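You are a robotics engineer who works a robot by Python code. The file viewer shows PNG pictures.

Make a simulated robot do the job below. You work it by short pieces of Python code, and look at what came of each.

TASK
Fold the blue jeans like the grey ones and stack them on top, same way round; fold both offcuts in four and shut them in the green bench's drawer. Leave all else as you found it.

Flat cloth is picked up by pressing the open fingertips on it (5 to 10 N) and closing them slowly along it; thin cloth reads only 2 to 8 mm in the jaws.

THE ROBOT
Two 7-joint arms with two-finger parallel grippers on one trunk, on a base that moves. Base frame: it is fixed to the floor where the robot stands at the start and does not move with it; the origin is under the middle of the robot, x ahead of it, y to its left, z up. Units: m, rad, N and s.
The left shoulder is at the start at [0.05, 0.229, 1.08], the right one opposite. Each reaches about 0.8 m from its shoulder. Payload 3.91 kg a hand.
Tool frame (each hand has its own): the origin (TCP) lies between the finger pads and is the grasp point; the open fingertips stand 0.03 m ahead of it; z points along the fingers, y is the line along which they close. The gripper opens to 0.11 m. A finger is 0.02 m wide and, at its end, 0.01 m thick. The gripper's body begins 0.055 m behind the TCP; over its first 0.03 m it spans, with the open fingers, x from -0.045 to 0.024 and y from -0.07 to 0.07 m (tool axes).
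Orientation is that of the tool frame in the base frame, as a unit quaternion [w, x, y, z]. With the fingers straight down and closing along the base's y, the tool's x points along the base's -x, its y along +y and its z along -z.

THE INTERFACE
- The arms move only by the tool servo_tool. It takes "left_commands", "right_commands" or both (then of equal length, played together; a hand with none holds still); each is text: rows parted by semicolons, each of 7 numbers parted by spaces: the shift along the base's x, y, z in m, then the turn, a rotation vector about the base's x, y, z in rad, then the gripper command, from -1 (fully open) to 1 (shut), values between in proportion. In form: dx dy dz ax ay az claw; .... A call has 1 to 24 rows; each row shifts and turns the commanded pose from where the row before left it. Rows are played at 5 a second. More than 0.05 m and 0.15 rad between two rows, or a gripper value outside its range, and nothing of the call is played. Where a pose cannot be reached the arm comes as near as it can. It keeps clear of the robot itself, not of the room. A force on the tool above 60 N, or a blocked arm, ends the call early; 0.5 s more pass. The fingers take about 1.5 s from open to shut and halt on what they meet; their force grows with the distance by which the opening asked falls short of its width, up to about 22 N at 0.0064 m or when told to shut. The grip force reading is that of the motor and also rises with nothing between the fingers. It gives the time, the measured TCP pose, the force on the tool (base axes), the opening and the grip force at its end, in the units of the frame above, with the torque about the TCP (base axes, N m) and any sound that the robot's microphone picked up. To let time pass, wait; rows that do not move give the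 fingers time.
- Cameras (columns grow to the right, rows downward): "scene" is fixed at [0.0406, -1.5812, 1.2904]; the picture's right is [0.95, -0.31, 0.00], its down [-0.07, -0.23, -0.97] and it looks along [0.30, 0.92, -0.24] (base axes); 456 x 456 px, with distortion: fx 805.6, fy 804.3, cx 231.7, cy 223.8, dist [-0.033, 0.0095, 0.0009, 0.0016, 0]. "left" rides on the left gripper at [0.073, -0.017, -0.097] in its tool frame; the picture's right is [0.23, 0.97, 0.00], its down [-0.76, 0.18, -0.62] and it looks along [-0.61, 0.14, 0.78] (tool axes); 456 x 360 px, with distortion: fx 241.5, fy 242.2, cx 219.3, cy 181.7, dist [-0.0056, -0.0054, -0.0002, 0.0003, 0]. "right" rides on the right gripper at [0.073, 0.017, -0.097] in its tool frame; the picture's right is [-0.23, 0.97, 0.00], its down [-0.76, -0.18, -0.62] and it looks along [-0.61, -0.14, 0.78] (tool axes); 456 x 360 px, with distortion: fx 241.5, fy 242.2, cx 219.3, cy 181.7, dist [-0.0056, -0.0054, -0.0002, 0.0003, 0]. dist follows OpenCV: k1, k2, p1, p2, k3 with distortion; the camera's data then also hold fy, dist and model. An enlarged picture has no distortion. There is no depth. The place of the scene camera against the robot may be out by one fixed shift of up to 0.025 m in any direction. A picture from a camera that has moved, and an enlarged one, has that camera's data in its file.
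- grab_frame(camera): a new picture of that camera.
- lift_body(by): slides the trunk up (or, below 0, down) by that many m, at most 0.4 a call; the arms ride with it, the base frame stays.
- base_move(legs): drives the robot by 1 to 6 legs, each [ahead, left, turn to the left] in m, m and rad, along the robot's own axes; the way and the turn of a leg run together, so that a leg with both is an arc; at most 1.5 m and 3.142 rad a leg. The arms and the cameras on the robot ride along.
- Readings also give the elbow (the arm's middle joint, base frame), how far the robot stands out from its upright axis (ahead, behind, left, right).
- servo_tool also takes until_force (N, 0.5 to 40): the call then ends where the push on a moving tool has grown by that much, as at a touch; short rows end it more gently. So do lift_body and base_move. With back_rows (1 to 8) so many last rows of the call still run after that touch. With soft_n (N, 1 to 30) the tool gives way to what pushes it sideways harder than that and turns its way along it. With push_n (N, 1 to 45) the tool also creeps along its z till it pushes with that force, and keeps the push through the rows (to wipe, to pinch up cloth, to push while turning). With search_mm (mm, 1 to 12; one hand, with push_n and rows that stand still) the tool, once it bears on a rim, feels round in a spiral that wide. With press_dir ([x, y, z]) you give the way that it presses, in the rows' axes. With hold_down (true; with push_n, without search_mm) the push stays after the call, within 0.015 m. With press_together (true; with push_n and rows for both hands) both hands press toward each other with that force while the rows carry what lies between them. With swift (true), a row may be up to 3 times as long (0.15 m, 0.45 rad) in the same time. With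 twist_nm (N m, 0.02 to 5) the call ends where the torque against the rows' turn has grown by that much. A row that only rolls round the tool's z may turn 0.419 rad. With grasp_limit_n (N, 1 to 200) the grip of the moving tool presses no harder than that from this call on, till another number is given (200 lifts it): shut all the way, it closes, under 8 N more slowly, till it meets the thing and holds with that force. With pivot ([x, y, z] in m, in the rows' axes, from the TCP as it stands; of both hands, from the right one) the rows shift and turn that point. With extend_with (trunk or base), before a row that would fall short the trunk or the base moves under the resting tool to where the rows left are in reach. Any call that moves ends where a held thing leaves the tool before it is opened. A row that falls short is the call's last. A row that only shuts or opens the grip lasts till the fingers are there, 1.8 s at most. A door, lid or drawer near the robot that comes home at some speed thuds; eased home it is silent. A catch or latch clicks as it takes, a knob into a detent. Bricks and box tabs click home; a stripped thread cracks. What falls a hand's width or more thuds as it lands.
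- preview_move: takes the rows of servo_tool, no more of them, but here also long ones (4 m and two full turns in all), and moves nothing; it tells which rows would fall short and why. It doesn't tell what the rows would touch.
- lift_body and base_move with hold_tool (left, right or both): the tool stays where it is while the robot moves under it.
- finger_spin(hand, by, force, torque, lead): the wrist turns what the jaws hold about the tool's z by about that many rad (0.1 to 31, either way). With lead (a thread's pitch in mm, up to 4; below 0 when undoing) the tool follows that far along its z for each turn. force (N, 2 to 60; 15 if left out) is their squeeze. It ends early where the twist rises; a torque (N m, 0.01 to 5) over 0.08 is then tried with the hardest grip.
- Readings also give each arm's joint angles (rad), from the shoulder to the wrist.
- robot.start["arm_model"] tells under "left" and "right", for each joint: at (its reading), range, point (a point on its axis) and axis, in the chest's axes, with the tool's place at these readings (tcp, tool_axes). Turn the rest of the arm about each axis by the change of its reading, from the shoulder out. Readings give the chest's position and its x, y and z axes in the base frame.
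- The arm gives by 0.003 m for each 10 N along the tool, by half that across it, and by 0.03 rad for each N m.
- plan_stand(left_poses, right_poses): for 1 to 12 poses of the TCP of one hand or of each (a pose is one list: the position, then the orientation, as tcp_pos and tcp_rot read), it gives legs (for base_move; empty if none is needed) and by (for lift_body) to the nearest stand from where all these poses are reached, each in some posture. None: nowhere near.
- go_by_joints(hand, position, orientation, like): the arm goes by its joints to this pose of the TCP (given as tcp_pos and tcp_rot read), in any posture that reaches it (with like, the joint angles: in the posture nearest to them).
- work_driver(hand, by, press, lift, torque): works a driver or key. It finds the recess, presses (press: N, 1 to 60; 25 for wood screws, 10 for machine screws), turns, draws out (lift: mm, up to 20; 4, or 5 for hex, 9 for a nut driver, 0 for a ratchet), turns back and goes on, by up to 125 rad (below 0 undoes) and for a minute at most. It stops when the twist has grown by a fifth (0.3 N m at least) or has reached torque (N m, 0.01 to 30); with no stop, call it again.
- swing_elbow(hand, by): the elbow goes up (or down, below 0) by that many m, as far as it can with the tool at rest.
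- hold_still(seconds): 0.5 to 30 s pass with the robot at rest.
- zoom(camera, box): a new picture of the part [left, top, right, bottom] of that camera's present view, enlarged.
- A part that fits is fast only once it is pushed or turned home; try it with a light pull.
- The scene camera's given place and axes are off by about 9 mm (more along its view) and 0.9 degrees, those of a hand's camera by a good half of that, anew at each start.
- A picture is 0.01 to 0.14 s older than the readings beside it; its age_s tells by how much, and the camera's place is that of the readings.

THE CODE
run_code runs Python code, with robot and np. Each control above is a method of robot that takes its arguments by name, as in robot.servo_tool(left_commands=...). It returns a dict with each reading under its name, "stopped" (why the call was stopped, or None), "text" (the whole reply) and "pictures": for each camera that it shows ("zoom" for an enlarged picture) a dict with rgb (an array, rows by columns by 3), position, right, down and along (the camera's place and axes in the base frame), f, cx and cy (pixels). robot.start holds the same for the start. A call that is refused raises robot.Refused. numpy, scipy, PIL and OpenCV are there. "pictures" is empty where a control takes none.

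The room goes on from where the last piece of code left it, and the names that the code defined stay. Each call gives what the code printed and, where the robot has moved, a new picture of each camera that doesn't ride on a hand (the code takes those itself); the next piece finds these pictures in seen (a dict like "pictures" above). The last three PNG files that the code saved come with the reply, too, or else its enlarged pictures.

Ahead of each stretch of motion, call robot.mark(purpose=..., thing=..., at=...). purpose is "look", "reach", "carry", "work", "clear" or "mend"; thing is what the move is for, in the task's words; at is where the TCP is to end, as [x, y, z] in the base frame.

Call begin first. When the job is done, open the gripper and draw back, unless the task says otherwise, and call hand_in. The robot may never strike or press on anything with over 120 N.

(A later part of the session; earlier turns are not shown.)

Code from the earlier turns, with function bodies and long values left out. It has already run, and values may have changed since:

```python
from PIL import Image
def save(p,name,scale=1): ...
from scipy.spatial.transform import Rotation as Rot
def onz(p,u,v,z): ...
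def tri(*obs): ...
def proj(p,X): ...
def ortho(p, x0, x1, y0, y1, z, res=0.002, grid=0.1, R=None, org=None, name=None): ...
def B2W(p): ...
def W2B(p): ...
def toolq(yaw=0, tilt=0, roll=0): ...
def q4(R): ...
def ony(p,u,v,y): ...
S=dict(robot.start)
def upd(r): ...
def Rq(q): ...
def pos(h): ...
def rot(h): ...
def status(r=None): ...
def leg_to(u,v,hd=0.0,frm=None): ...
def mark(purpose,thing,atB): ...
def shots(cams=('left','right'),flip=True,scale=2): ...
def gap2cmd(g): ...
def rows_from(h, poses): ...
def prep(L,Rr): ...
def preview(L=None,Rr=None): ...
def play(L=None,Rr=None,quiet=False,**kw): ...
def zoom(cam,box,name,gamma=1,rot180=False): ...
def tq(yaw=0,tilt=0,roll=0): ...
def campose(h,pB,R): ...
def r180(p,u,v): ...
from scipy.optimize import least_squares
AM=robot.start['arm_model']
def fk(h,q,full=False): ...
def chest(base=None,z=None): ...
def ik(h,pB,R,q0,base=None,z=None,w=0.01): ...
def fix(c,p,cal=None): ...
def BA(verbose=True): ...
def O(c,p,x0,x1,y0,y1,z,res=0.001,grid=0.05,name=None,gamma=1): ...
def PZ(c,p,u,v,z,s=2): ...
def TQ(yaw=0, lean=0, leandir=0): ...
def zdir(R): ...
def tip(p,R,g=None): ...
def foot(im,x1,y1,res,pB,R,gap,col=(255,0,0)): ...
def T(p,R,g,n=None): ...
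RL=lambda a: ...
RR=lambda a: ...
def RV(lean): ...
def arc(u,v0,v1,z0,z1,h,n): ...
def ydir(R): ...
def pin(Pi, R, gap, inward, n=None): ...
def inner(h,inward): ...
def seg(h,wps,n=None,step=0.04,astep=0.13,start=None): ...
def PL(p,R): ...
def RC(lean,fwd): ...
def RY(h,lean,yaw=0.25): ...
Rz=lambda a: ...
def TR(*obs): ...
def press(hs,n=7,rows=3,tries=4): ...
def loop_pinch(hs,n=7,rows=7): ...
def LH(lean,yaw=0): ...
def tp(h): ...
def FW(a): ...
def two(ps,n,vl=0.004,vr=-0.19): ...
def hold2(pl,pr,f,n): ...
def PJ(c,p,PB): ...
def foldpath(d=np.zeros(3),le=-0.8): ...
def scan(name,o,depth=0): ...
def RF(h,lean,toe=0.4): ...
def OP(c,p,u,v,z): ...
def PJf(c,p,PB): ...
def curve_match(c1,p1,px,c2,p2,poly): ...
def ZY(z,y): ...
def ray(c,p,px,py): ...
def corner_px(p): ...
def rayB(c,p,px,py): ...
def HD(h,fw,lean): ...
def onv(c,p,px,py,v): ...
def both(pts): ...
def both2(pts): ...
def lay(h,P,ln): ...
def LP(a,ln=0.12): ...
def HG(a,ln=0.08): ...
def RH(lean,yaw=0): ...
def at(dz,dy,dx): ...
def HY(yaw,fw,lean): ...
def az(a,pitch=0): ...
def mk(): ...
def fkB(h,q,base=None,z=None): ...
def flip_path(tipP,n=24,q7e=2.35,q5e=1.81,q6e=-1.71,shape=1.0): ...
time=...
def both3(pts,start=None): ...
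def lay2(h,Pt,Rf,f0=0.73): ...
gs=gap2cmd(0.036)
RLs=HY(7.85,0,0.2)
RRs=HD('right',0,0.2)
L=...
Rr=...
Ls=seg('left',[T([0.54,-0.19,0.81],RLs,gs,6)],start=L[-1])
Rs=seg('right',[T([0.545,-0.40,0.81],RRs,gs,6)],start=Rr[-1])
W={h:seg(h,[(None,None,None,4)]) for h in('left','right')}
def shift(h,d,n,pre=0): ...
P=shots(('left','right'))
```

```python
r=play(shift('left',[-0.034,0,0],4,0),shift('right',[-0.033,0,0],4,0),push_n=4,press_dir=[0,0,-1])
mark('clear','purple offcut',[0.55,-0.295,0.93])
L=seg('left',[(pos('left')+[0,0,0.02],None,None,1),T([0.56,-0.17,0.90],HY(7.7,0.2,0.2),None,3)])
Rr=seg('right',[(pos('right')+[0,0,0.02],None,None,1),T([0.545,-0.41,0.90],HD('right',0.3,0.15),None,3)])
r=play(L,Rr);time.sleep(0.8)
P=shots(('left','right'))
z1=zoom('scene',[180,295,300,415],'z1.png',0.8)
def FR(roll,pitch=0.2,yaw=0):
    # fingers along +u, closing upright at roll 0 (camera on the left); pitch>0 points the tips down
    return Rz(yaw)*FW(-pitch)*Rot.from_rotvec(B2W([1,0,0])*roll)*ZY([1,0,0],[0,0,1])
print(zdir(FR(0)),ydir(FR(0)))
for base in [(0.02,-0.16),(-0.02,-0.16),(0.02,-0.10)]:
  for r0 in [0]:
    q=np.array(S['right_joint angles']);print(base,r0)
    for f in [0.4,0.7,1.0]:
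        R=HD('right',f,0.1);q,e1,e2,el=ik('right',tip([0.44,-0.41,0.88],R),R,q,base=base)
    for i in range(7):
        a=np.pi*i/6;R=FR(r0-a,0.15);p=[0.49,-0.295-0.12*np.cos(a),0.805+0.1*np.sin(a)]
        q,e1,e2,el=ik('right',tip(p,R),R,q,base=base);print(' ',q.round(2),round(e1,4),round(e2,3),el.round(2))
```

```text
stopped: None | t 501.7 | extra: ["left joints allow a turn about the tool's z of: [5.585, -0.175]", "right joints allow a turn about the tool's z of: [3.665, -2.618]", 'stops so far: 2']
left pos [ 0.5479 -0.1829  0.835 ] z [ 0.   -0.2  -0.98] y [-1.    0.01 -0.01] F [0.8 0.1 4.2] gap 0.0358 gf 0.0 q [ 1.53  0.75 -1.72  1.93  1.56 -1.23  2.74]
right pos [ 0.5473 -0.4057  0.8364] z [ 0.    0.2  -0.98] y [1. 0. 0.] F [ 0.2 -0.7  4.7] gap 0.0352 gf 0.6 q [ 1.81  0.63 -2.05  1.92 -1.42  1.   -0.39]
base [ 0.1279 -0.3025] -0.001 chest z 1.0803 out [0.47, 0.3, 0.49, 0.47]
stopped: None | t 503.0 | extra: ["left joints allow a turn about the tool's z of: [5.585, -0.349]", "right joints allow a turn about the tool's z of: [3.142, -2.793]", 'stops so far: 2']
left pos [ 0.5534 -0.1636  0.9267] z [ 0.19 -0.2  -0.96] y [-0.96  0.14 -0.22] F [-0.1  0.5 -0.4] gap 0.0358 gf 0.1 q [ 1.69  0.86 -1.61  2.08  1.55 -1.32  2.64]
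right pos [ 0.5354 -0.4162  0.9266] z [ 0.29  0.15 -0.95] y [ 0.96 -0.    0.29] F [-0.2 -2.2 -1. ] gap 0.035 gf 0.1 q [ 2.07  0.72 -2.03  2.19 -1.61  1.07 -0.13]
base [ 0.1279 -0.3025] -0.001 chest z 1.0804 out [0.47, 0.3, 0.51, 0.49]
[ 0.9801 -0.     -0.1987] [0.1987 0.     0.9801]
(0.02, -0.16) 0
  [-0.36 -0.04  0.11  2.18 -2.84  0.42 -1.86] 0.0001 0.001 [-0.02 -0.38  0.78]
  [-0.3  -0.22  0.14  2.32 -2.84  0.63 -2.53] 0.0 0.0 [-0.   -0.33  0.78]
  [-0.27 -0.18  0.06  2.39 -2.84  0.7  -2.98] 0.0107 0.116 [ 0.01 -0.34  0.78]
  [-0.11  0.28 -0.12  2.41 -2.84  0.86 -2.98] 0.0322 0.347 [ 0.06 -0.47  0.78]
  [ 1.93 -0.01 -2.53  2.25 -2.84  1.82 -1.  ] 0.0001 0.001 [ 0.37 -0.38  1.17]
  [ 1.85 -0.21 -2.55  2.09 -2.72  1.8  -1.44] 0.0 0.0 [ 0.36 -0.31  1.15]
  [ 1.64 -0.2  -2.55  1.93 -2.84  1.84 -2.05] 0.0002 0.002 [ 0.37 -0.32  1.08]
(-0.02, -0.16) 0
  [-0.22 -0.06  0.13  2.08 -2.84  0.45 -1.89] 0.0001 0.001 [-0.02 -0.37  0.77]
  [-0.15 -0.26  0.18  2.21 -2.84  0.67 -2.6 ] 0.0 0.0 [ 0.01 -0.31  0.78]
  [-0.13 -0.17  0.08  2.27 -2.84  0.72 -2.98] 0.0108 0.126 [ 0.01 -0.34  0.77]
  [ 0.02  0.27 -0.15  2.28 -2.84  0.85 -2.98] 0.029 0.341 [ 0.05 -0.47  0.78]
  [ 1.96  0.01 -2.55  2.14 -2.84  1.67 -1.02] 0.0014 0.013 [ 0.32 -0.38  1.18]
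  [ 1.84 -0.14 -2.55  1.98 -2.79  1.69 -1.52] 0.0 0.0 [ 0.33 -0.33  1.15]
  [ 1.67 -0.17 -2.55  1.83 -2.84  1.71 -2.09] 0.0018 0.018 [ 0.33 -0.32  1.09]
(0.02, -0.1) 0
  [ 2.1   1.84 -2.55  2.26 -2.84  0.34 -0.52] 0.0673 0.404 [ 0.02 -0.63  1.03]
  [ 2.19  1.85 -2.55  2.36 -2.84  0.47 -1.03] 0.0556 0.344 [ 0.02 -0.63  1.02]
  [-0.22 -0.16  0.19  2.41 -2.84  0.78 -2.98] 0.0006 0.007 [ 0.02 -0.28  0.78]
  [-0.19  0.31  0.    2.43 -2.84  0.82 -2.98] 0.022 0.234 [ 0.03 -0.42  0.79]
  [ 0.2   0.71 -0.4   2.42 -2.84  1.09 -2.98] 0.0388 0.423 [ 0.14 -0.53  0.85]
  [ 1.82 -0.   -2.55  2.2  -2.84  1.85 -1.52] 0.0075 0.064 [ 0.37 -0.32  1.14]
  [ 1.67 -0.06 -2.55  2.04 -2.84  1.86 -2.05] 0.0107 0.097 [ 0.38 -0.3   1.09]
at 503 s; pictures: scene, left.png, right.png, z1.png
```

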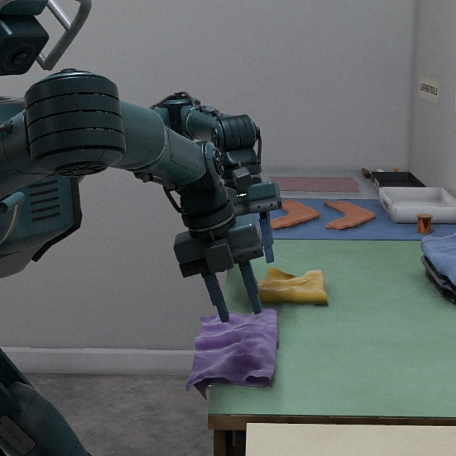

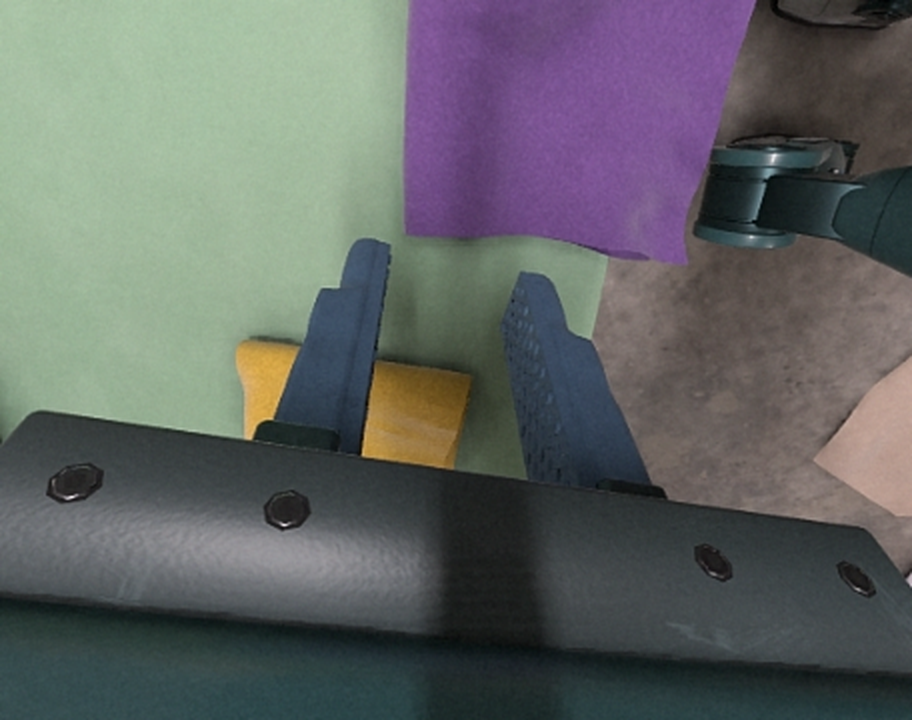

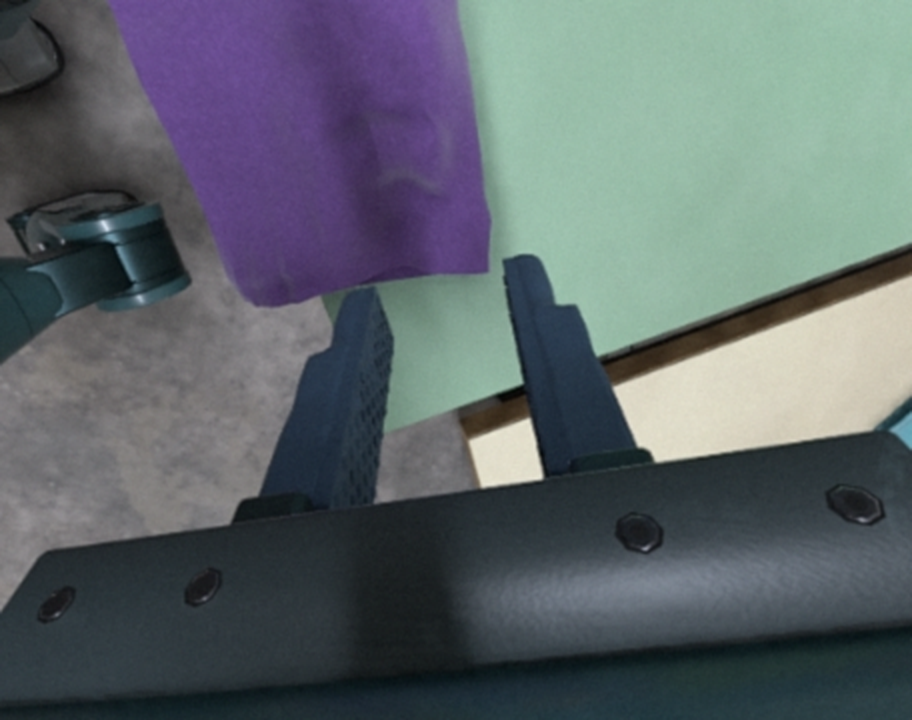

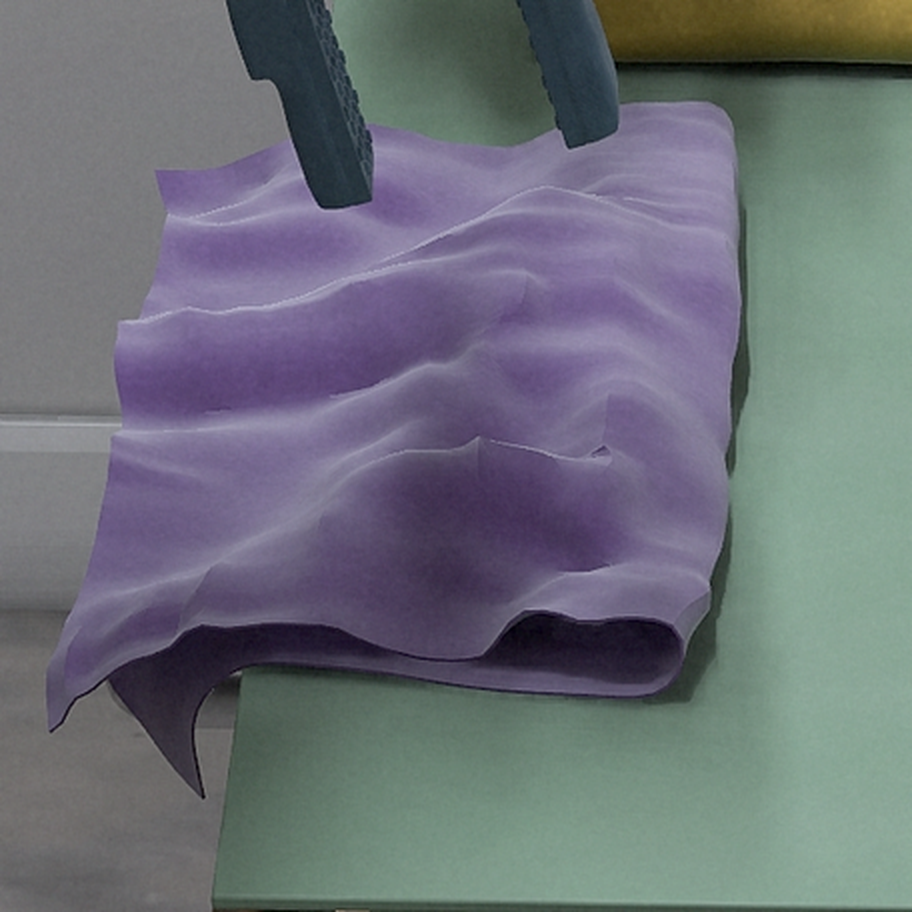

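```python
def ikm(h,pB,R,q0,base=None,z=None,w=0.02,wl=0.02):
    c,Rc=chest(base,z);pt=Rc.T@(B2W(pB)-c);Rt=Rc.T@R.as_matrix();rg=np.array(AM[h]['range'])
    q0=np.clip(q0,rg[:,0]+0.03,rg[:,1]-0.03)
    def f(q):
        p,Rr=fk(h,q);m=np.minimum(q-rg[:,0],rg[:,1]-q)
        return np.r_[(p-pt)*10,2*Rot.from_matrix(Rr@Rt.T).as_rotvec(),w*(q-q0),wl*np.maximum(0,0.4-m)*3]
    s=least_squares(f,q0,bounds=(rg[:,0]+0.02,rg[:,1]-0.02));e=f(s.x)
    return s.x,np.linalg.norm(e[:3])/10,np.linalg.norm(e[3:6])/2,W2B(Rc@fk(h,s.x,True)[2][3]+c)
def track(h,poses,base,q=None,z=None,every=3,show=True):
    q=np.array(S[h+'_joint angles']) if q is None else q;worst=0
    for i,(p,R,g) in enumerate(poses):
        qn,e1,e2,el=ikm(h,p,R,q,base=base,z=z);dq=np.abs(qn-q).max();q=qn;worst=max(worst,e1,e2/5)
        if show and (i%every==0 or i==len(poses)-1): print('  ',i,q.round(2),round(e1,4),round(e2,3),'dq',round(dq,2),el.round(2))
    return q,worst
def page(h,r0,sgn,v0,v1,pitch=0.2,n=12,u=0.49):
    out=[]
    for i in range(n+1):
        a=np.pi*i/n;R=FR(r0+sgn*a,pitch);out.append((tip([u,(v0+v1)/2+(v0-v1)/2*np.cos(a),0.805+0.09*np.sin(a)],R),R,1))
    return out
for base in [(0.0,-0.30),(0.0,-0.40)]:
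    # left hand, camera on the right at the start
    st=(pos('left')+[base[0]-0.128,base[1]+0.3025,0],rot('left'),1)
    pg=page('left',np.pi,1,-0.18,-0.41)
    ap=seg('left',[(pg[0][0]+[-0.05,0,0.01],pg[0][1],1)],start=st)
    print(base,'left',len(ap));track('left',ap+pg,base)
```

```text
(0.0, -0.3) left 10
   0 [ 1.61  0.88 -1.57  2.17  1.36 -1.31  2.73] 0.0 0.0 dq 0.19 [0.26 0.16 1.09]
   3 [ 0.82  0.76 -0.98  2.37  0.59 -1.61  2.7 ] 0.0 0.0 dq 0.27 [0.23 0.13 0.93]
   6 [ 0.38  0.66 -0.93  2.41 -0.15 -1.47  2.63] 0.0 0.0 dq 0.24 [0.16 0.11 0.85]
   9 [-0.08  0.44 -0.77  2.24 -0.88 -1.02  2.67] 0.0 0.0 dq 0.24 [0.04 0.05 0.79]
   12 [ 0.19  0.42 -0.84  2.18 -0.69 -1.15  2.09] 0.0 0.0 dq 0.27 [0.12 0.04 0.8 ]
   15 [ 0.49  0.29 -1.09  2.13 -0.65 -1.46  1.33] 0.0 0.0 dq 0.24 [0.2  0.   0.82]
   18 [ 0.7   0.09 -1.34  1.88 -0.63 -1.61  0.73] 0.0 0.0 dq 0.19 [ 0.25 -0.06  0.85]
   21 [ 0.79 -0.05 -1.54  1.6  -0.58 -1.62  0.19] 0.0 0.0 dq 0.17 [ 0.27 -0.11  0.86]
   22 [ 0.81 -0.06 -1.61  1.53 -0.56 -1.61  0.02] 0.0 0.0 dq 0.17 [ 0.27 -0.11  0.87]
(0.0, -0.4) left 10
   0 [ 1.63  0.91 -1.59  2.17  1.37 -1.3   2.71] 0.0 0.0 dq 0.18 [0.25 0.06 1.09]
   3 [ 0.91  0.98 -1.06  2.4   0.69 -1.44  2.73] 0.0 0.0 dq 0.29 [0.2  0.08 0.97]
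   6 [ 0.22  0.91 -0.71  2.46 -0.02 -1.26  2.64] 0.0 0.0 dq 0.24 [0.11 0.07 0.89]
   9 [-0.34  0.58 -0.36  2.31 -0.68 -0.74  2.64] 0.0 0.0 dq 0.22 [-0.02 -0.01  0.83]
   12 [ 0.02  0.7  -0.57  2.27 -0.52 -0.96  2.15] 0.0 0.0 dq 0.24 [0.07 0.02 0.84]
   15 [ 0.37  0.61 -0.9   2.31 -0.51 -1.3   1.37] 0.0 0.0 dq 0.26 [ 0.16 -0.01  0.84]
   18 [ 0.62  0.4  -1.23  2.15 -0.58 -1.52  0.71] 0.0 0.0 dq 0.2 [ 0.23 -0.07  0.85]
   21 [ 0.76  0.28 -1.51  1.91 -0.59 -1.59  0.18] 0.0 0.0 dq 0.17 [ 0.26 -0.11  0.86]
   22 [ 0.8   0.26 -1.6   1.84 -0.58 -1.59  0.02] 0.0 0.0 dq 0.16 [ 0.27 -0.11  0.87]
at 503 s; pictures: none, as the robot has not moved
```

```python
print('NL top',TR(('left',P['left'],686,264),('scene',shots(('scene',))['scene'],401,635)))
mark('reach','purple offcut',[0.43,-0.17,0.93])
r=upd(robot.base_move(legs=[leg_to(0.0,-0.30)]));time.sleep(0.5)
r=upd(robot.hold_still(seconds=0.5)) if False else r
status(r)
P=shots(('scene','left','right'))
```

```text
NL top (array([ 0.4615, -0.1606,  0.7991]), [0.0004, 0.0004])
stopped: None | t 504.5 | extra: ['stops so far: 2']
left pos [ 0.4282 -0.1605  0.9268] z [ 0.19 -0.2  -0.96] y [-0.96  0.14 -0.22] F [-0.4  0.1  0.4] gap 0.0358 gf 0.0 q [ 1.69  0.86 -1.61  2.08  1.55 -1.32  2.64]
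right pos [ 0.4095 -0.4124  0.9262] z [ 0.28  0.15 -0.95] y [ 0.96 -0.    0.29] F [-0.4 -2.5 -1.1] gap 0.035 gf 0.0 q [ 2.07  0.72 -2.03  2.19 -1.61  1.07 -0.13]
base [ 0.0078 -0.3016] -0.001 chest z 1.0805 out [0.47, 0.3, 0.51, 0.49]
at 504 s; pictures: scene, scene.png, left.png, right.png
```

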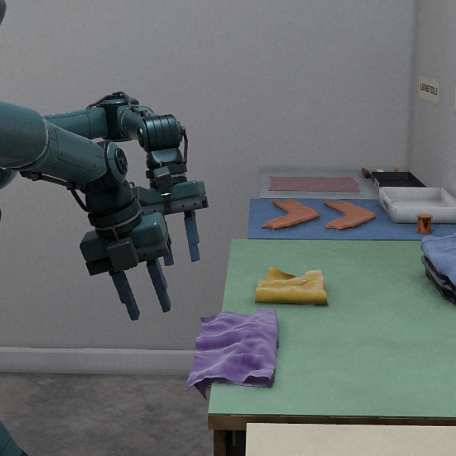

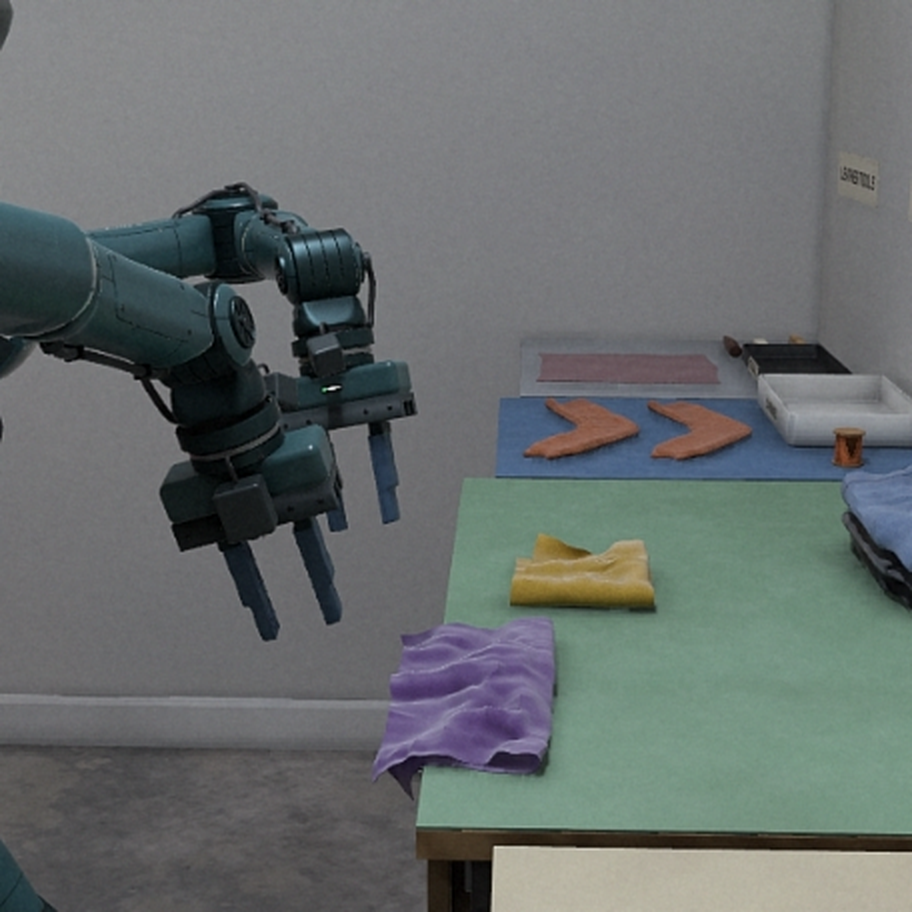

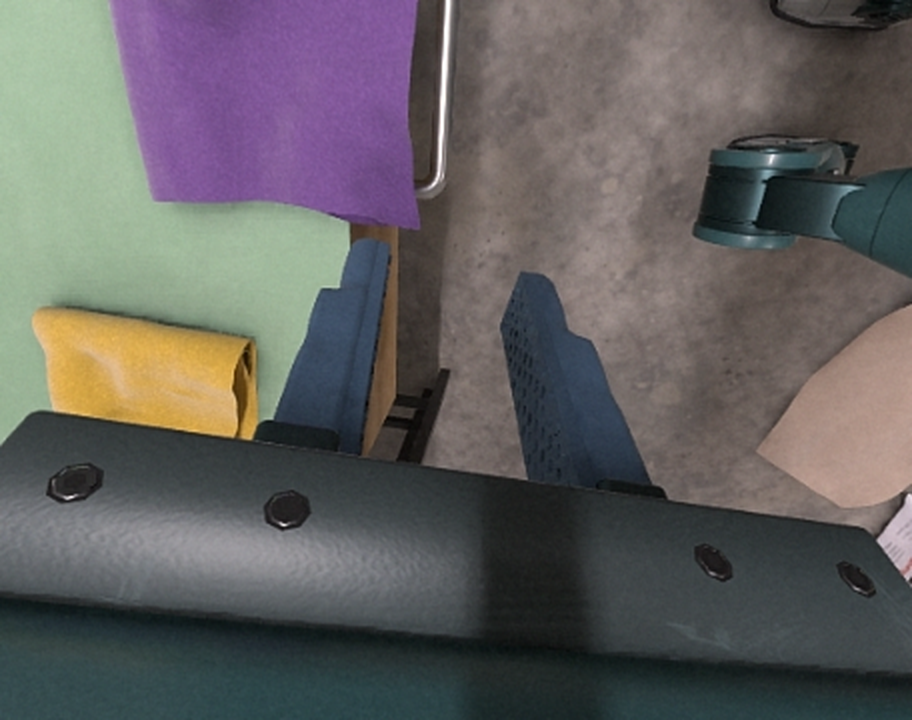

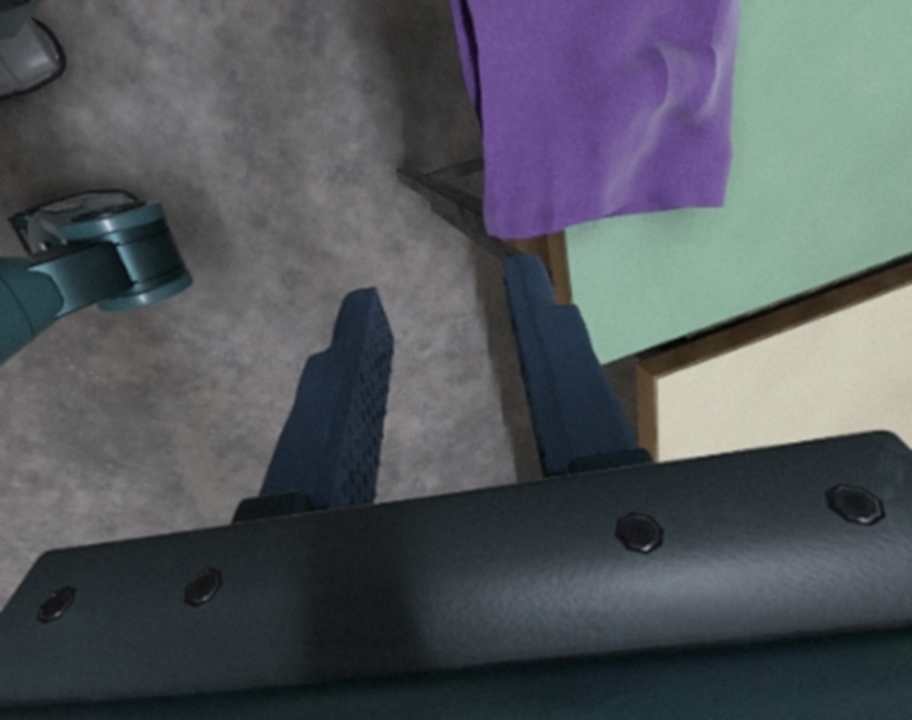

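```python
g5=gap2cmd(0.05)
Rg=FR(np.pi,0.05)
La=seg('left',[T([0.425,-0.17,0.85],HY(7.8,0.85,0.1),g5),T([0.43,-0.18,0.797],Rg,g5)])
Ra=seg('right',[T([0.50,-0.47,1.02],HD('right',0.35,0.6),None,len(La))])
pg=page('left',np.pi,1,-0.18,-0.41,pitch=0.05,n=12)
print(len(La))
r=preview(La,Ra)
r=preview(La+pg,Ra)
track('left',La+pg,None)
```

```text
12
every row is in reach
every row is in reach
   0 [ 1.62  0.9  -1.57  2.19  1.37 -1.32  2.74] 0.0 0.0 dq 0.18 [0.27 0.16 1.09]
   3 [ 0.86  0.8  -0.99  2.42  0.66 -1.64  2.73] 0.0001 0.0 dq 0.25 [0.24 0.14 0.94]
   6 [ 0.4   0.7  -0.94  2.48 -0.07 -1.54  2.63] 0.0 0.0 dq 0.24 [0.17 0.12 0.86]
   9 [-0.06  0.54 -0.82  2.33 -0.76 -1.1   2.66] 0.0 0.0 dq 0.23 [0.06 0.08 0.81]
   12 [-0.24  0.09 -0.43  2.03 -1.1  -0.5   2.61] 0.0 0.0 dq 0.24 [ 0.   -0.05  0.78]
   15 [-0.02  0.21 -0.69  2.15 -0.96 -0.89  1.75] 0.0 0.0 dq 0.28 [ 0.07 -0.02  0.77]
   18 [ 0.2   0.09 -0.95  2.04 -1.01 -1.15  0.99] 0.0 0.0 dq 0.23 [ 0.13 -0.06  0.78]
   21 [ 0.39 -0.03 -1.18  1.75 -1.06 -1.32  0.42] 0.0 0.0 dq 0.17 [ 0.18 -0.1   0.8 ]
   24 [ 0.55 -0.07 -1.44  1.48 -0.98 -1.45 -0.05] 0.0 0.0 dq 0.16 [ 0.22 -0.11  0.82]
at 504 s; pictures: scene
```

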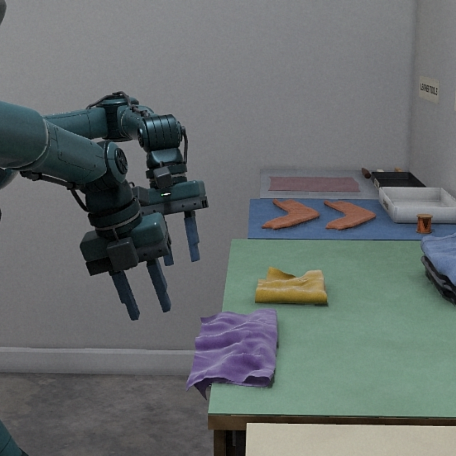

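```python
mark('reach','purple offcut',La[-1][0])
r=play(La,Ra)
P=shots(('scene','left','right'))
```

```text
stopped: None | t 508.0 | extra: ["left joints allow a turn about the tool's z of: [6.283, 0.0]", "right joints allow a turn about the tool's z of: [4.363, -2.094]", 'stops so far: 2']
left pos [ 0.4005 -0.1808  0.7988] z [ 1.   -0.   -0.05] y [-0.05 -0.   -1.  ] F [-0.4  0.1  0.2] gap 0.0509 gf 0.1 q [-0.09  0.51 -0.89  2.12 -1.22 -1.    3.01]
right pos [ 0.4905 -0.4869  1.0436] z [ 0.29  0.56 -0.77] y [ 0.94 -0.    0.35] F [-0.9 -1.7 -0.8] gap 0.035 gf 0.1 q [ 2.04  1.05 -1.81  1.83 -1.06  1.03 -0.97]
base [ 0.003  -0.3006] -0.003 chest z 1.081 out [0.53, 0.3, 0.44, 0.56]
at 508 s; pictures: scene, scene.png, left.png, right.png
```

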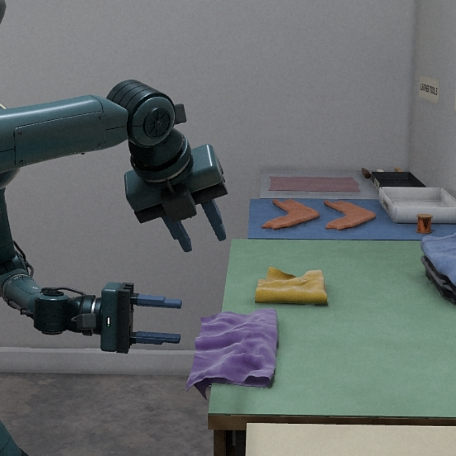

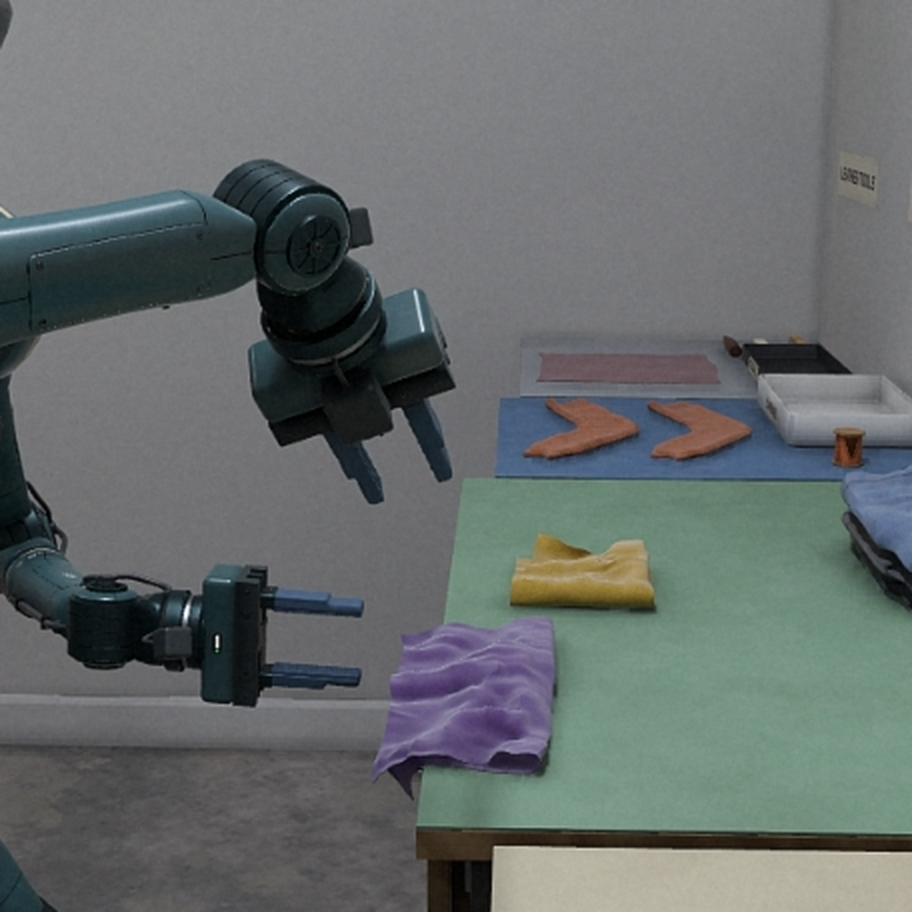

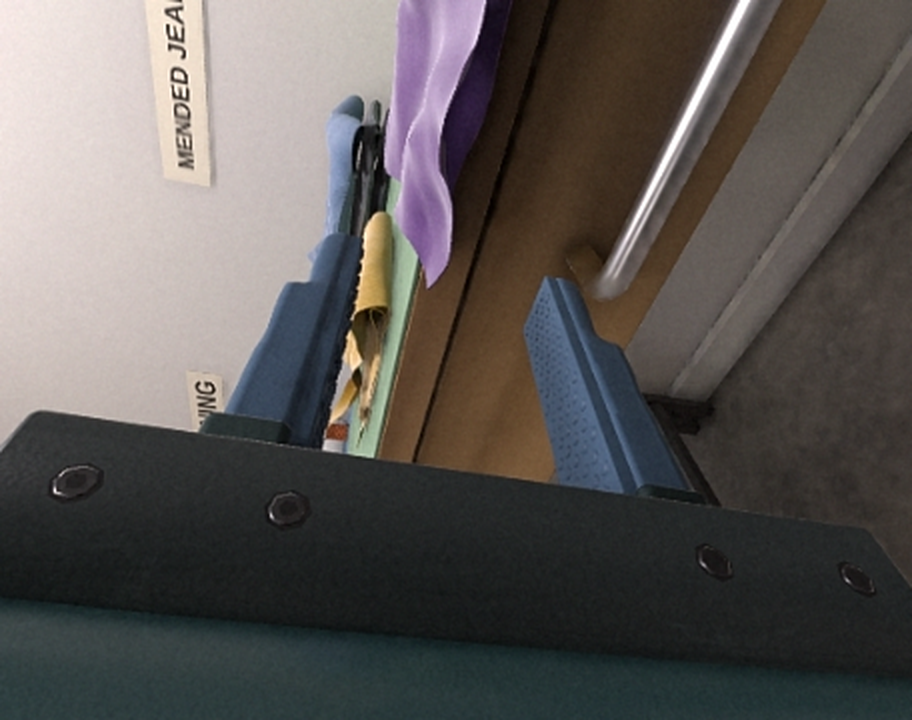

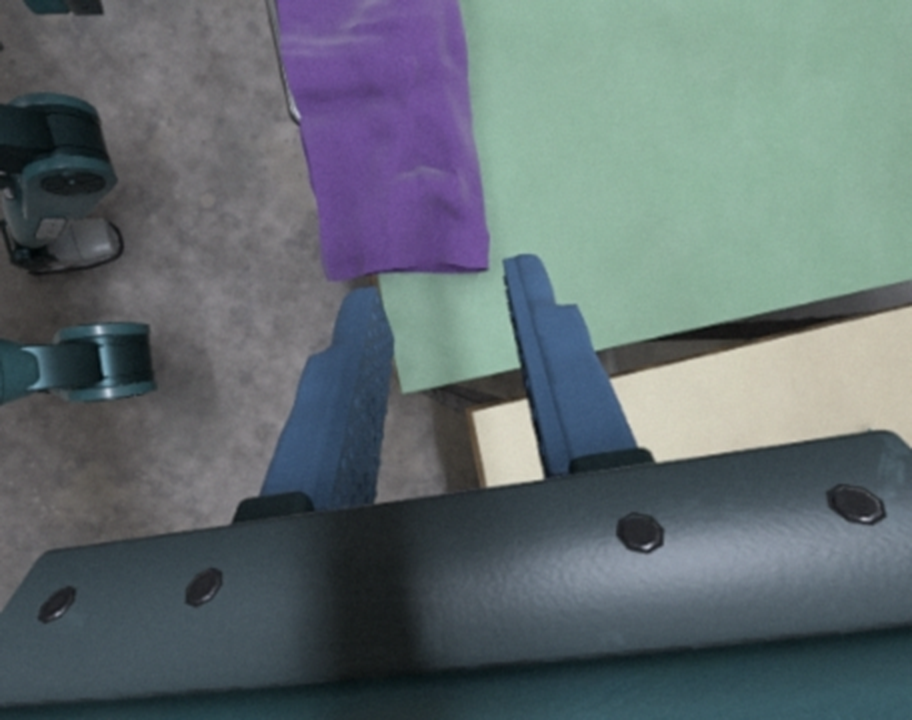

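```python
z2=zoom('left',[165,20,295,160],'z2.png',0.55)
Image.open('z2.png').rotate(-90,expand=True).save('z2.png')
z1=zoom('scene',[165,290,245,370],'z1.png',0.7)
print(TR(('left',P['left'],429,288),('scene',P['scene'],401,635)))
for px in [(484,110),(468,160),(452,200)]:
    o,d=rayB('left',P['left'],*px)
    print(px,[(o+d*(u-o[0])/d[0]).round(3) for u in(0.465,0.48,0.495)])
```

```text
(array([ 0.4618, -0.1594,  0.7971]), [0.0014, 0.0014])
(484, 110) [array([ 0.465, -0.222,  0.792]), array([ 0.48 , -0.219,  0.789]), array([ 0.495, -0.217,  0.786])]
(468, 160) [array([ 0.465, -0.207,  0.793]), array([ 0.48 , -0.203,  0.79 ]), array([ 0.495, -0.199,  0.787])]
(452, 200) [array([ 0.465, -0.193,  0.795]), array([ 0.48 , -0.188,  0.792]), array([ 0.495, -0.182,  0.79 ])]
at 508 s; pictures: z2.png, z1.png
```

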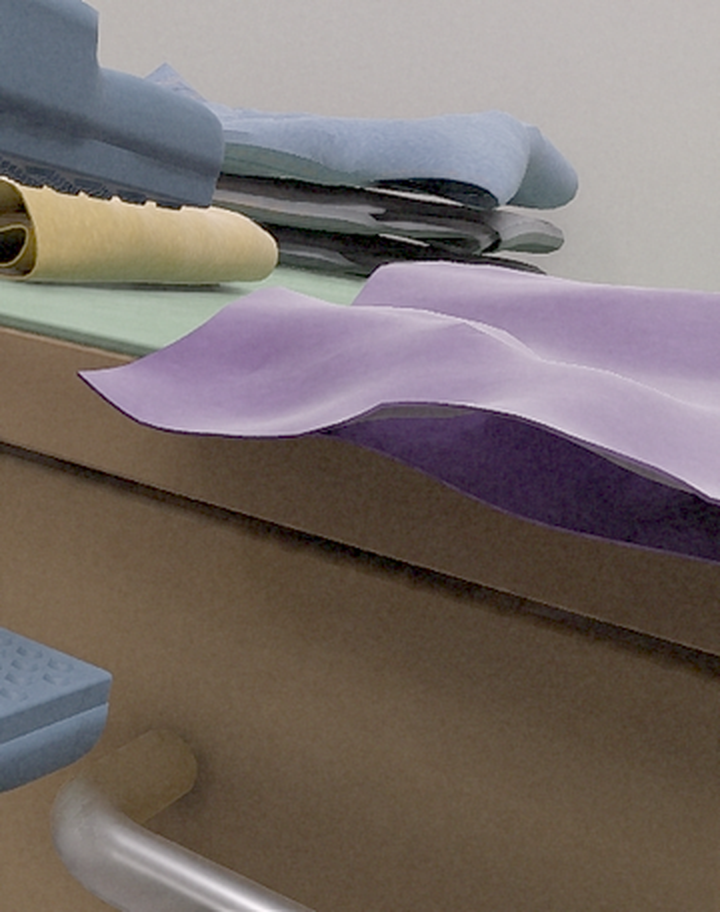

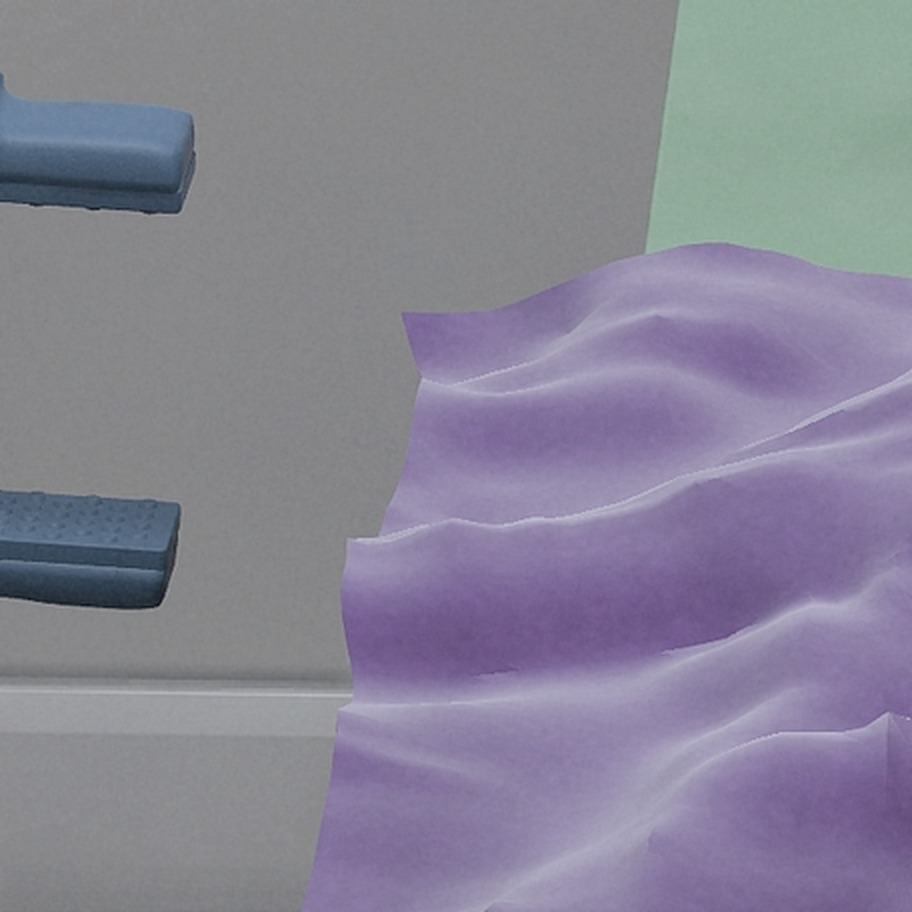

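```python
mark('reach','purple offcut',[0.462,-0.18,0.806])
L=seg('left',[T([0.475,-0.18,0.798],Rg,g5,2),T([0.4915,-0.18,0.799],Rg,gap2cmd(0.044),2),T([0.4915,-0.18,0.806],Rg,gap2cmd(0.016),3),T([0.4915,-0.18,0.807],Rg,1,2),(None,None,1,1)])
r=preview(L)
if 'every row' in r['text']:
    r=play(L)
    P=shots(('scene','left'))
    z2=zoom('left',[165,40,295,180],'z2.png',0.55)
    Image.open('z2.png').rotate(-90,expand=True).save('z2.png')
```

```text
every row is in reach
stopped: None | t 512.0 | extra: ["left joints allow a turn about the tool's z of: [6.283, -0.349]", 'stops so far: 2']
left pos [ 0.4613 -0.1791  0.8083] z [ 1.    0.   -0.05] y [-0.05 -0.   -1.  ] F [-0.4  0.1  0.1] gap 0.0022 gf 21.9 q [-0.11  0.28 -0.61  2.02 -1.1  -0.72  2.79]
right pos [ 0.4905 -0.4869  1.0436] z [ 0.29  0.56 -0.77] y [ 0.94 -0.    0.35] F [-0.7 -1.6 -1.6] gap 0.035 gf 0.1 q [ 2.04  1.05 -1.81  1.83 -1.06  1.03 -0.97]
base [ 0.003  -0.3006] -0.003 chest z 1.0808 out [0.53, 0.3, 0.37, 0.56]
at 512 s; pictures: scene, scene.png, left.png, z2.png
```

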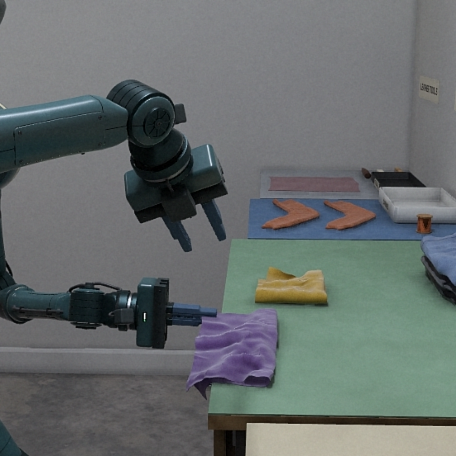

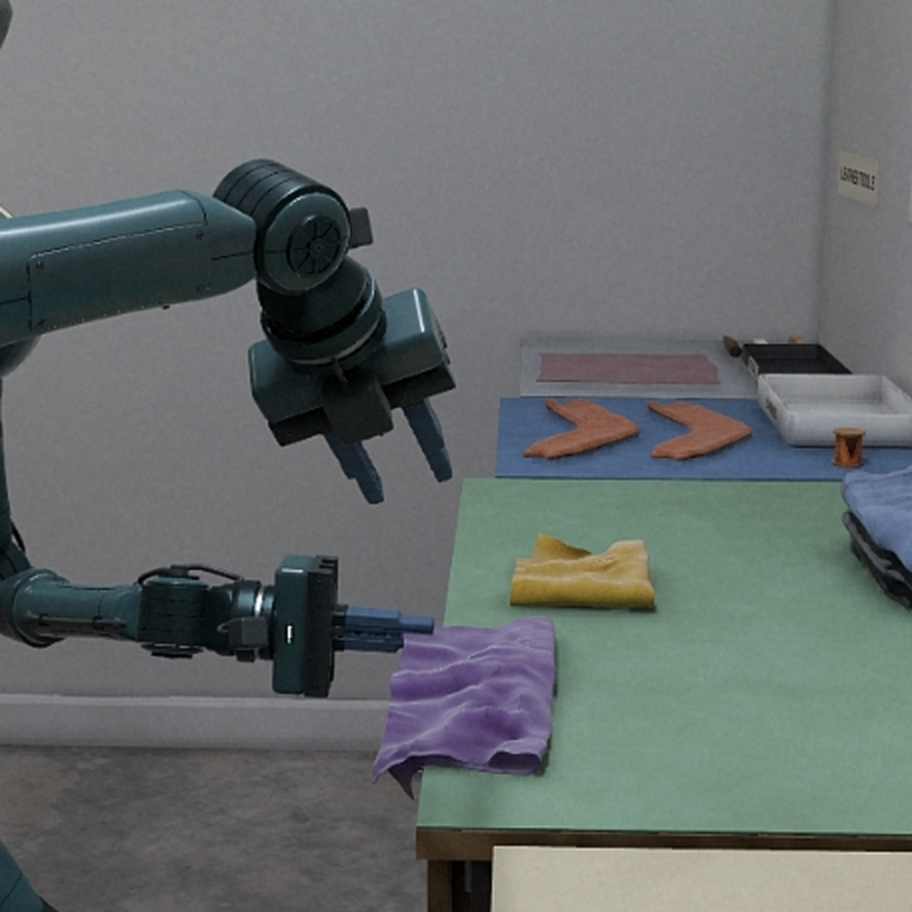

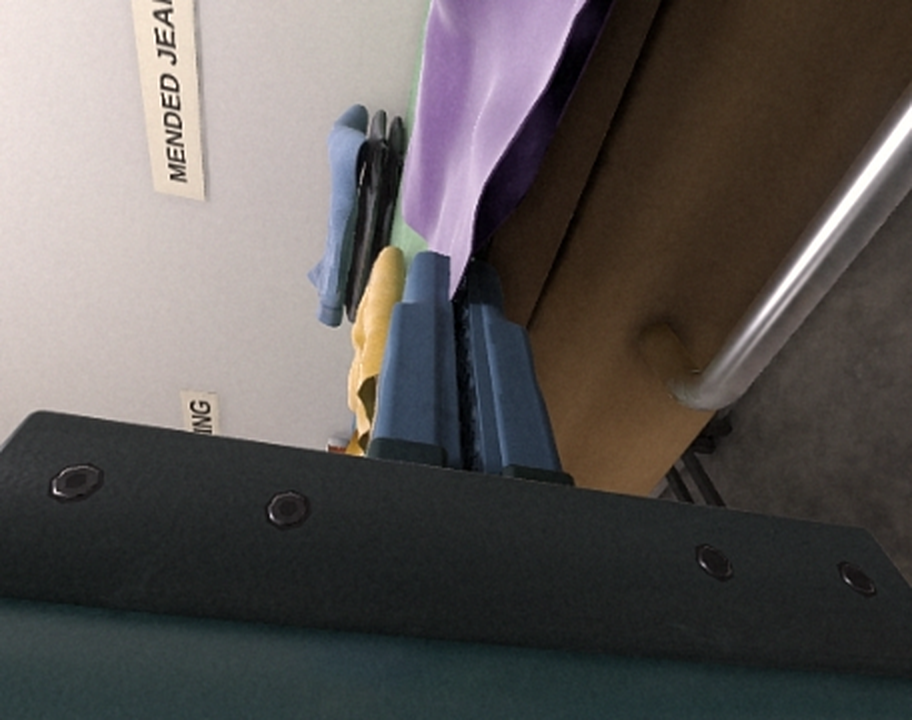

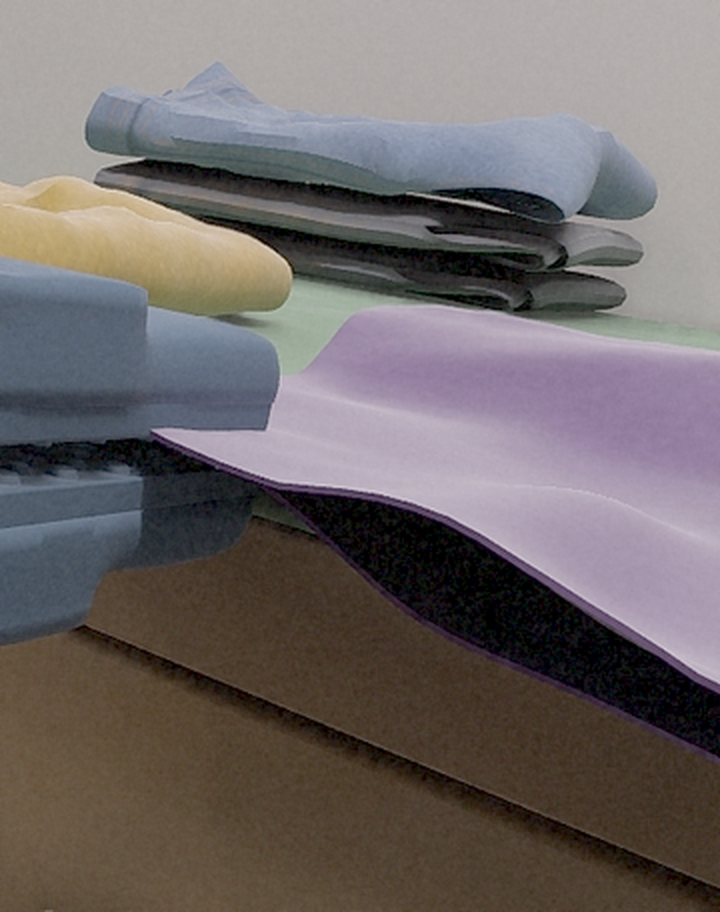

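```python
def pg_pose(a,lead,u=0.4925,H=0.098,v0=-0.179,v1=-0.411,z1=0.818):
    t=np.array([0,-np.sin(a),np.cos(a)])          # way of travel
    z=np.array([1.0,0,0])*np.cos(lead)+t*np.sin(lead)
    R=ZY(z,-t)
    p=[u,(v0+v1)/2+(v0-v1)/2*np.cos(a),0.807+(z1-0.807)*a/np.pi+H*np.sin(a)]
    return T(p,R,1)
print((pg_pose(0,-0.05)[1]*rot('left').inv()).magnitude())
A=[(0.2,0.05),(0.45,0.15),(0.7,0.2),(0.95,0.22),(1.2,0.22),(1.45,0.2)]
B=[(1.7,0.2),(1.95,0.17),(2.2,0.12),(2.45,0.08),(2.7,0.04),(2.95,0.02),(np.pi,0.02)]
L=seg('left',[pg_pose(*x) for x in A]);L2=seg('left',[pg_pose(*x) for x in B],start=L[-1])
print(len(L),len(L2))
r=preview(L+L2)
if 'every row' in r['text']:
    mark('work','purple offcut',L2[-1][0])
    r=play(L)
    P=shots(('scene','left','right'))
```

```text
0.001707666582813349
13 14
every row is in reach
stopped: None | t 515.0 | extra: ["left joints allow a turn about the tool's z of: [5.76, -1.222]", 'stops so far: 2']
left pos [ 0.4633 -0.2759  0.908 ] z [ 0.98 -0.19  0.02] y [ 0.2   0.97 -0.11] F [-0.5  0.4  0.1] gap 0.0022 gf 21.5 q [ 0.32  0.34 -0.99  2.12 -0.84 -1.02  1.22]
right pos [ 0.4905 -0.487   1.0435] z [ 0.29  0.56 -0.77] y [ 0.94 -0.    0.35] F [-0.6 -1.7 -0.7] gap 0.035 gf 0.1 q [ 2.04  1.05 -1.81  1.83 -1.06  1.03 -0.97]
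base [ 0.003  -0.3006] -0.003 chest z 1.0807 out [0.53, 0.3, 0.38, 0.56]
at 515 s; pictures: scene, scene.png, left.png, right.png
```

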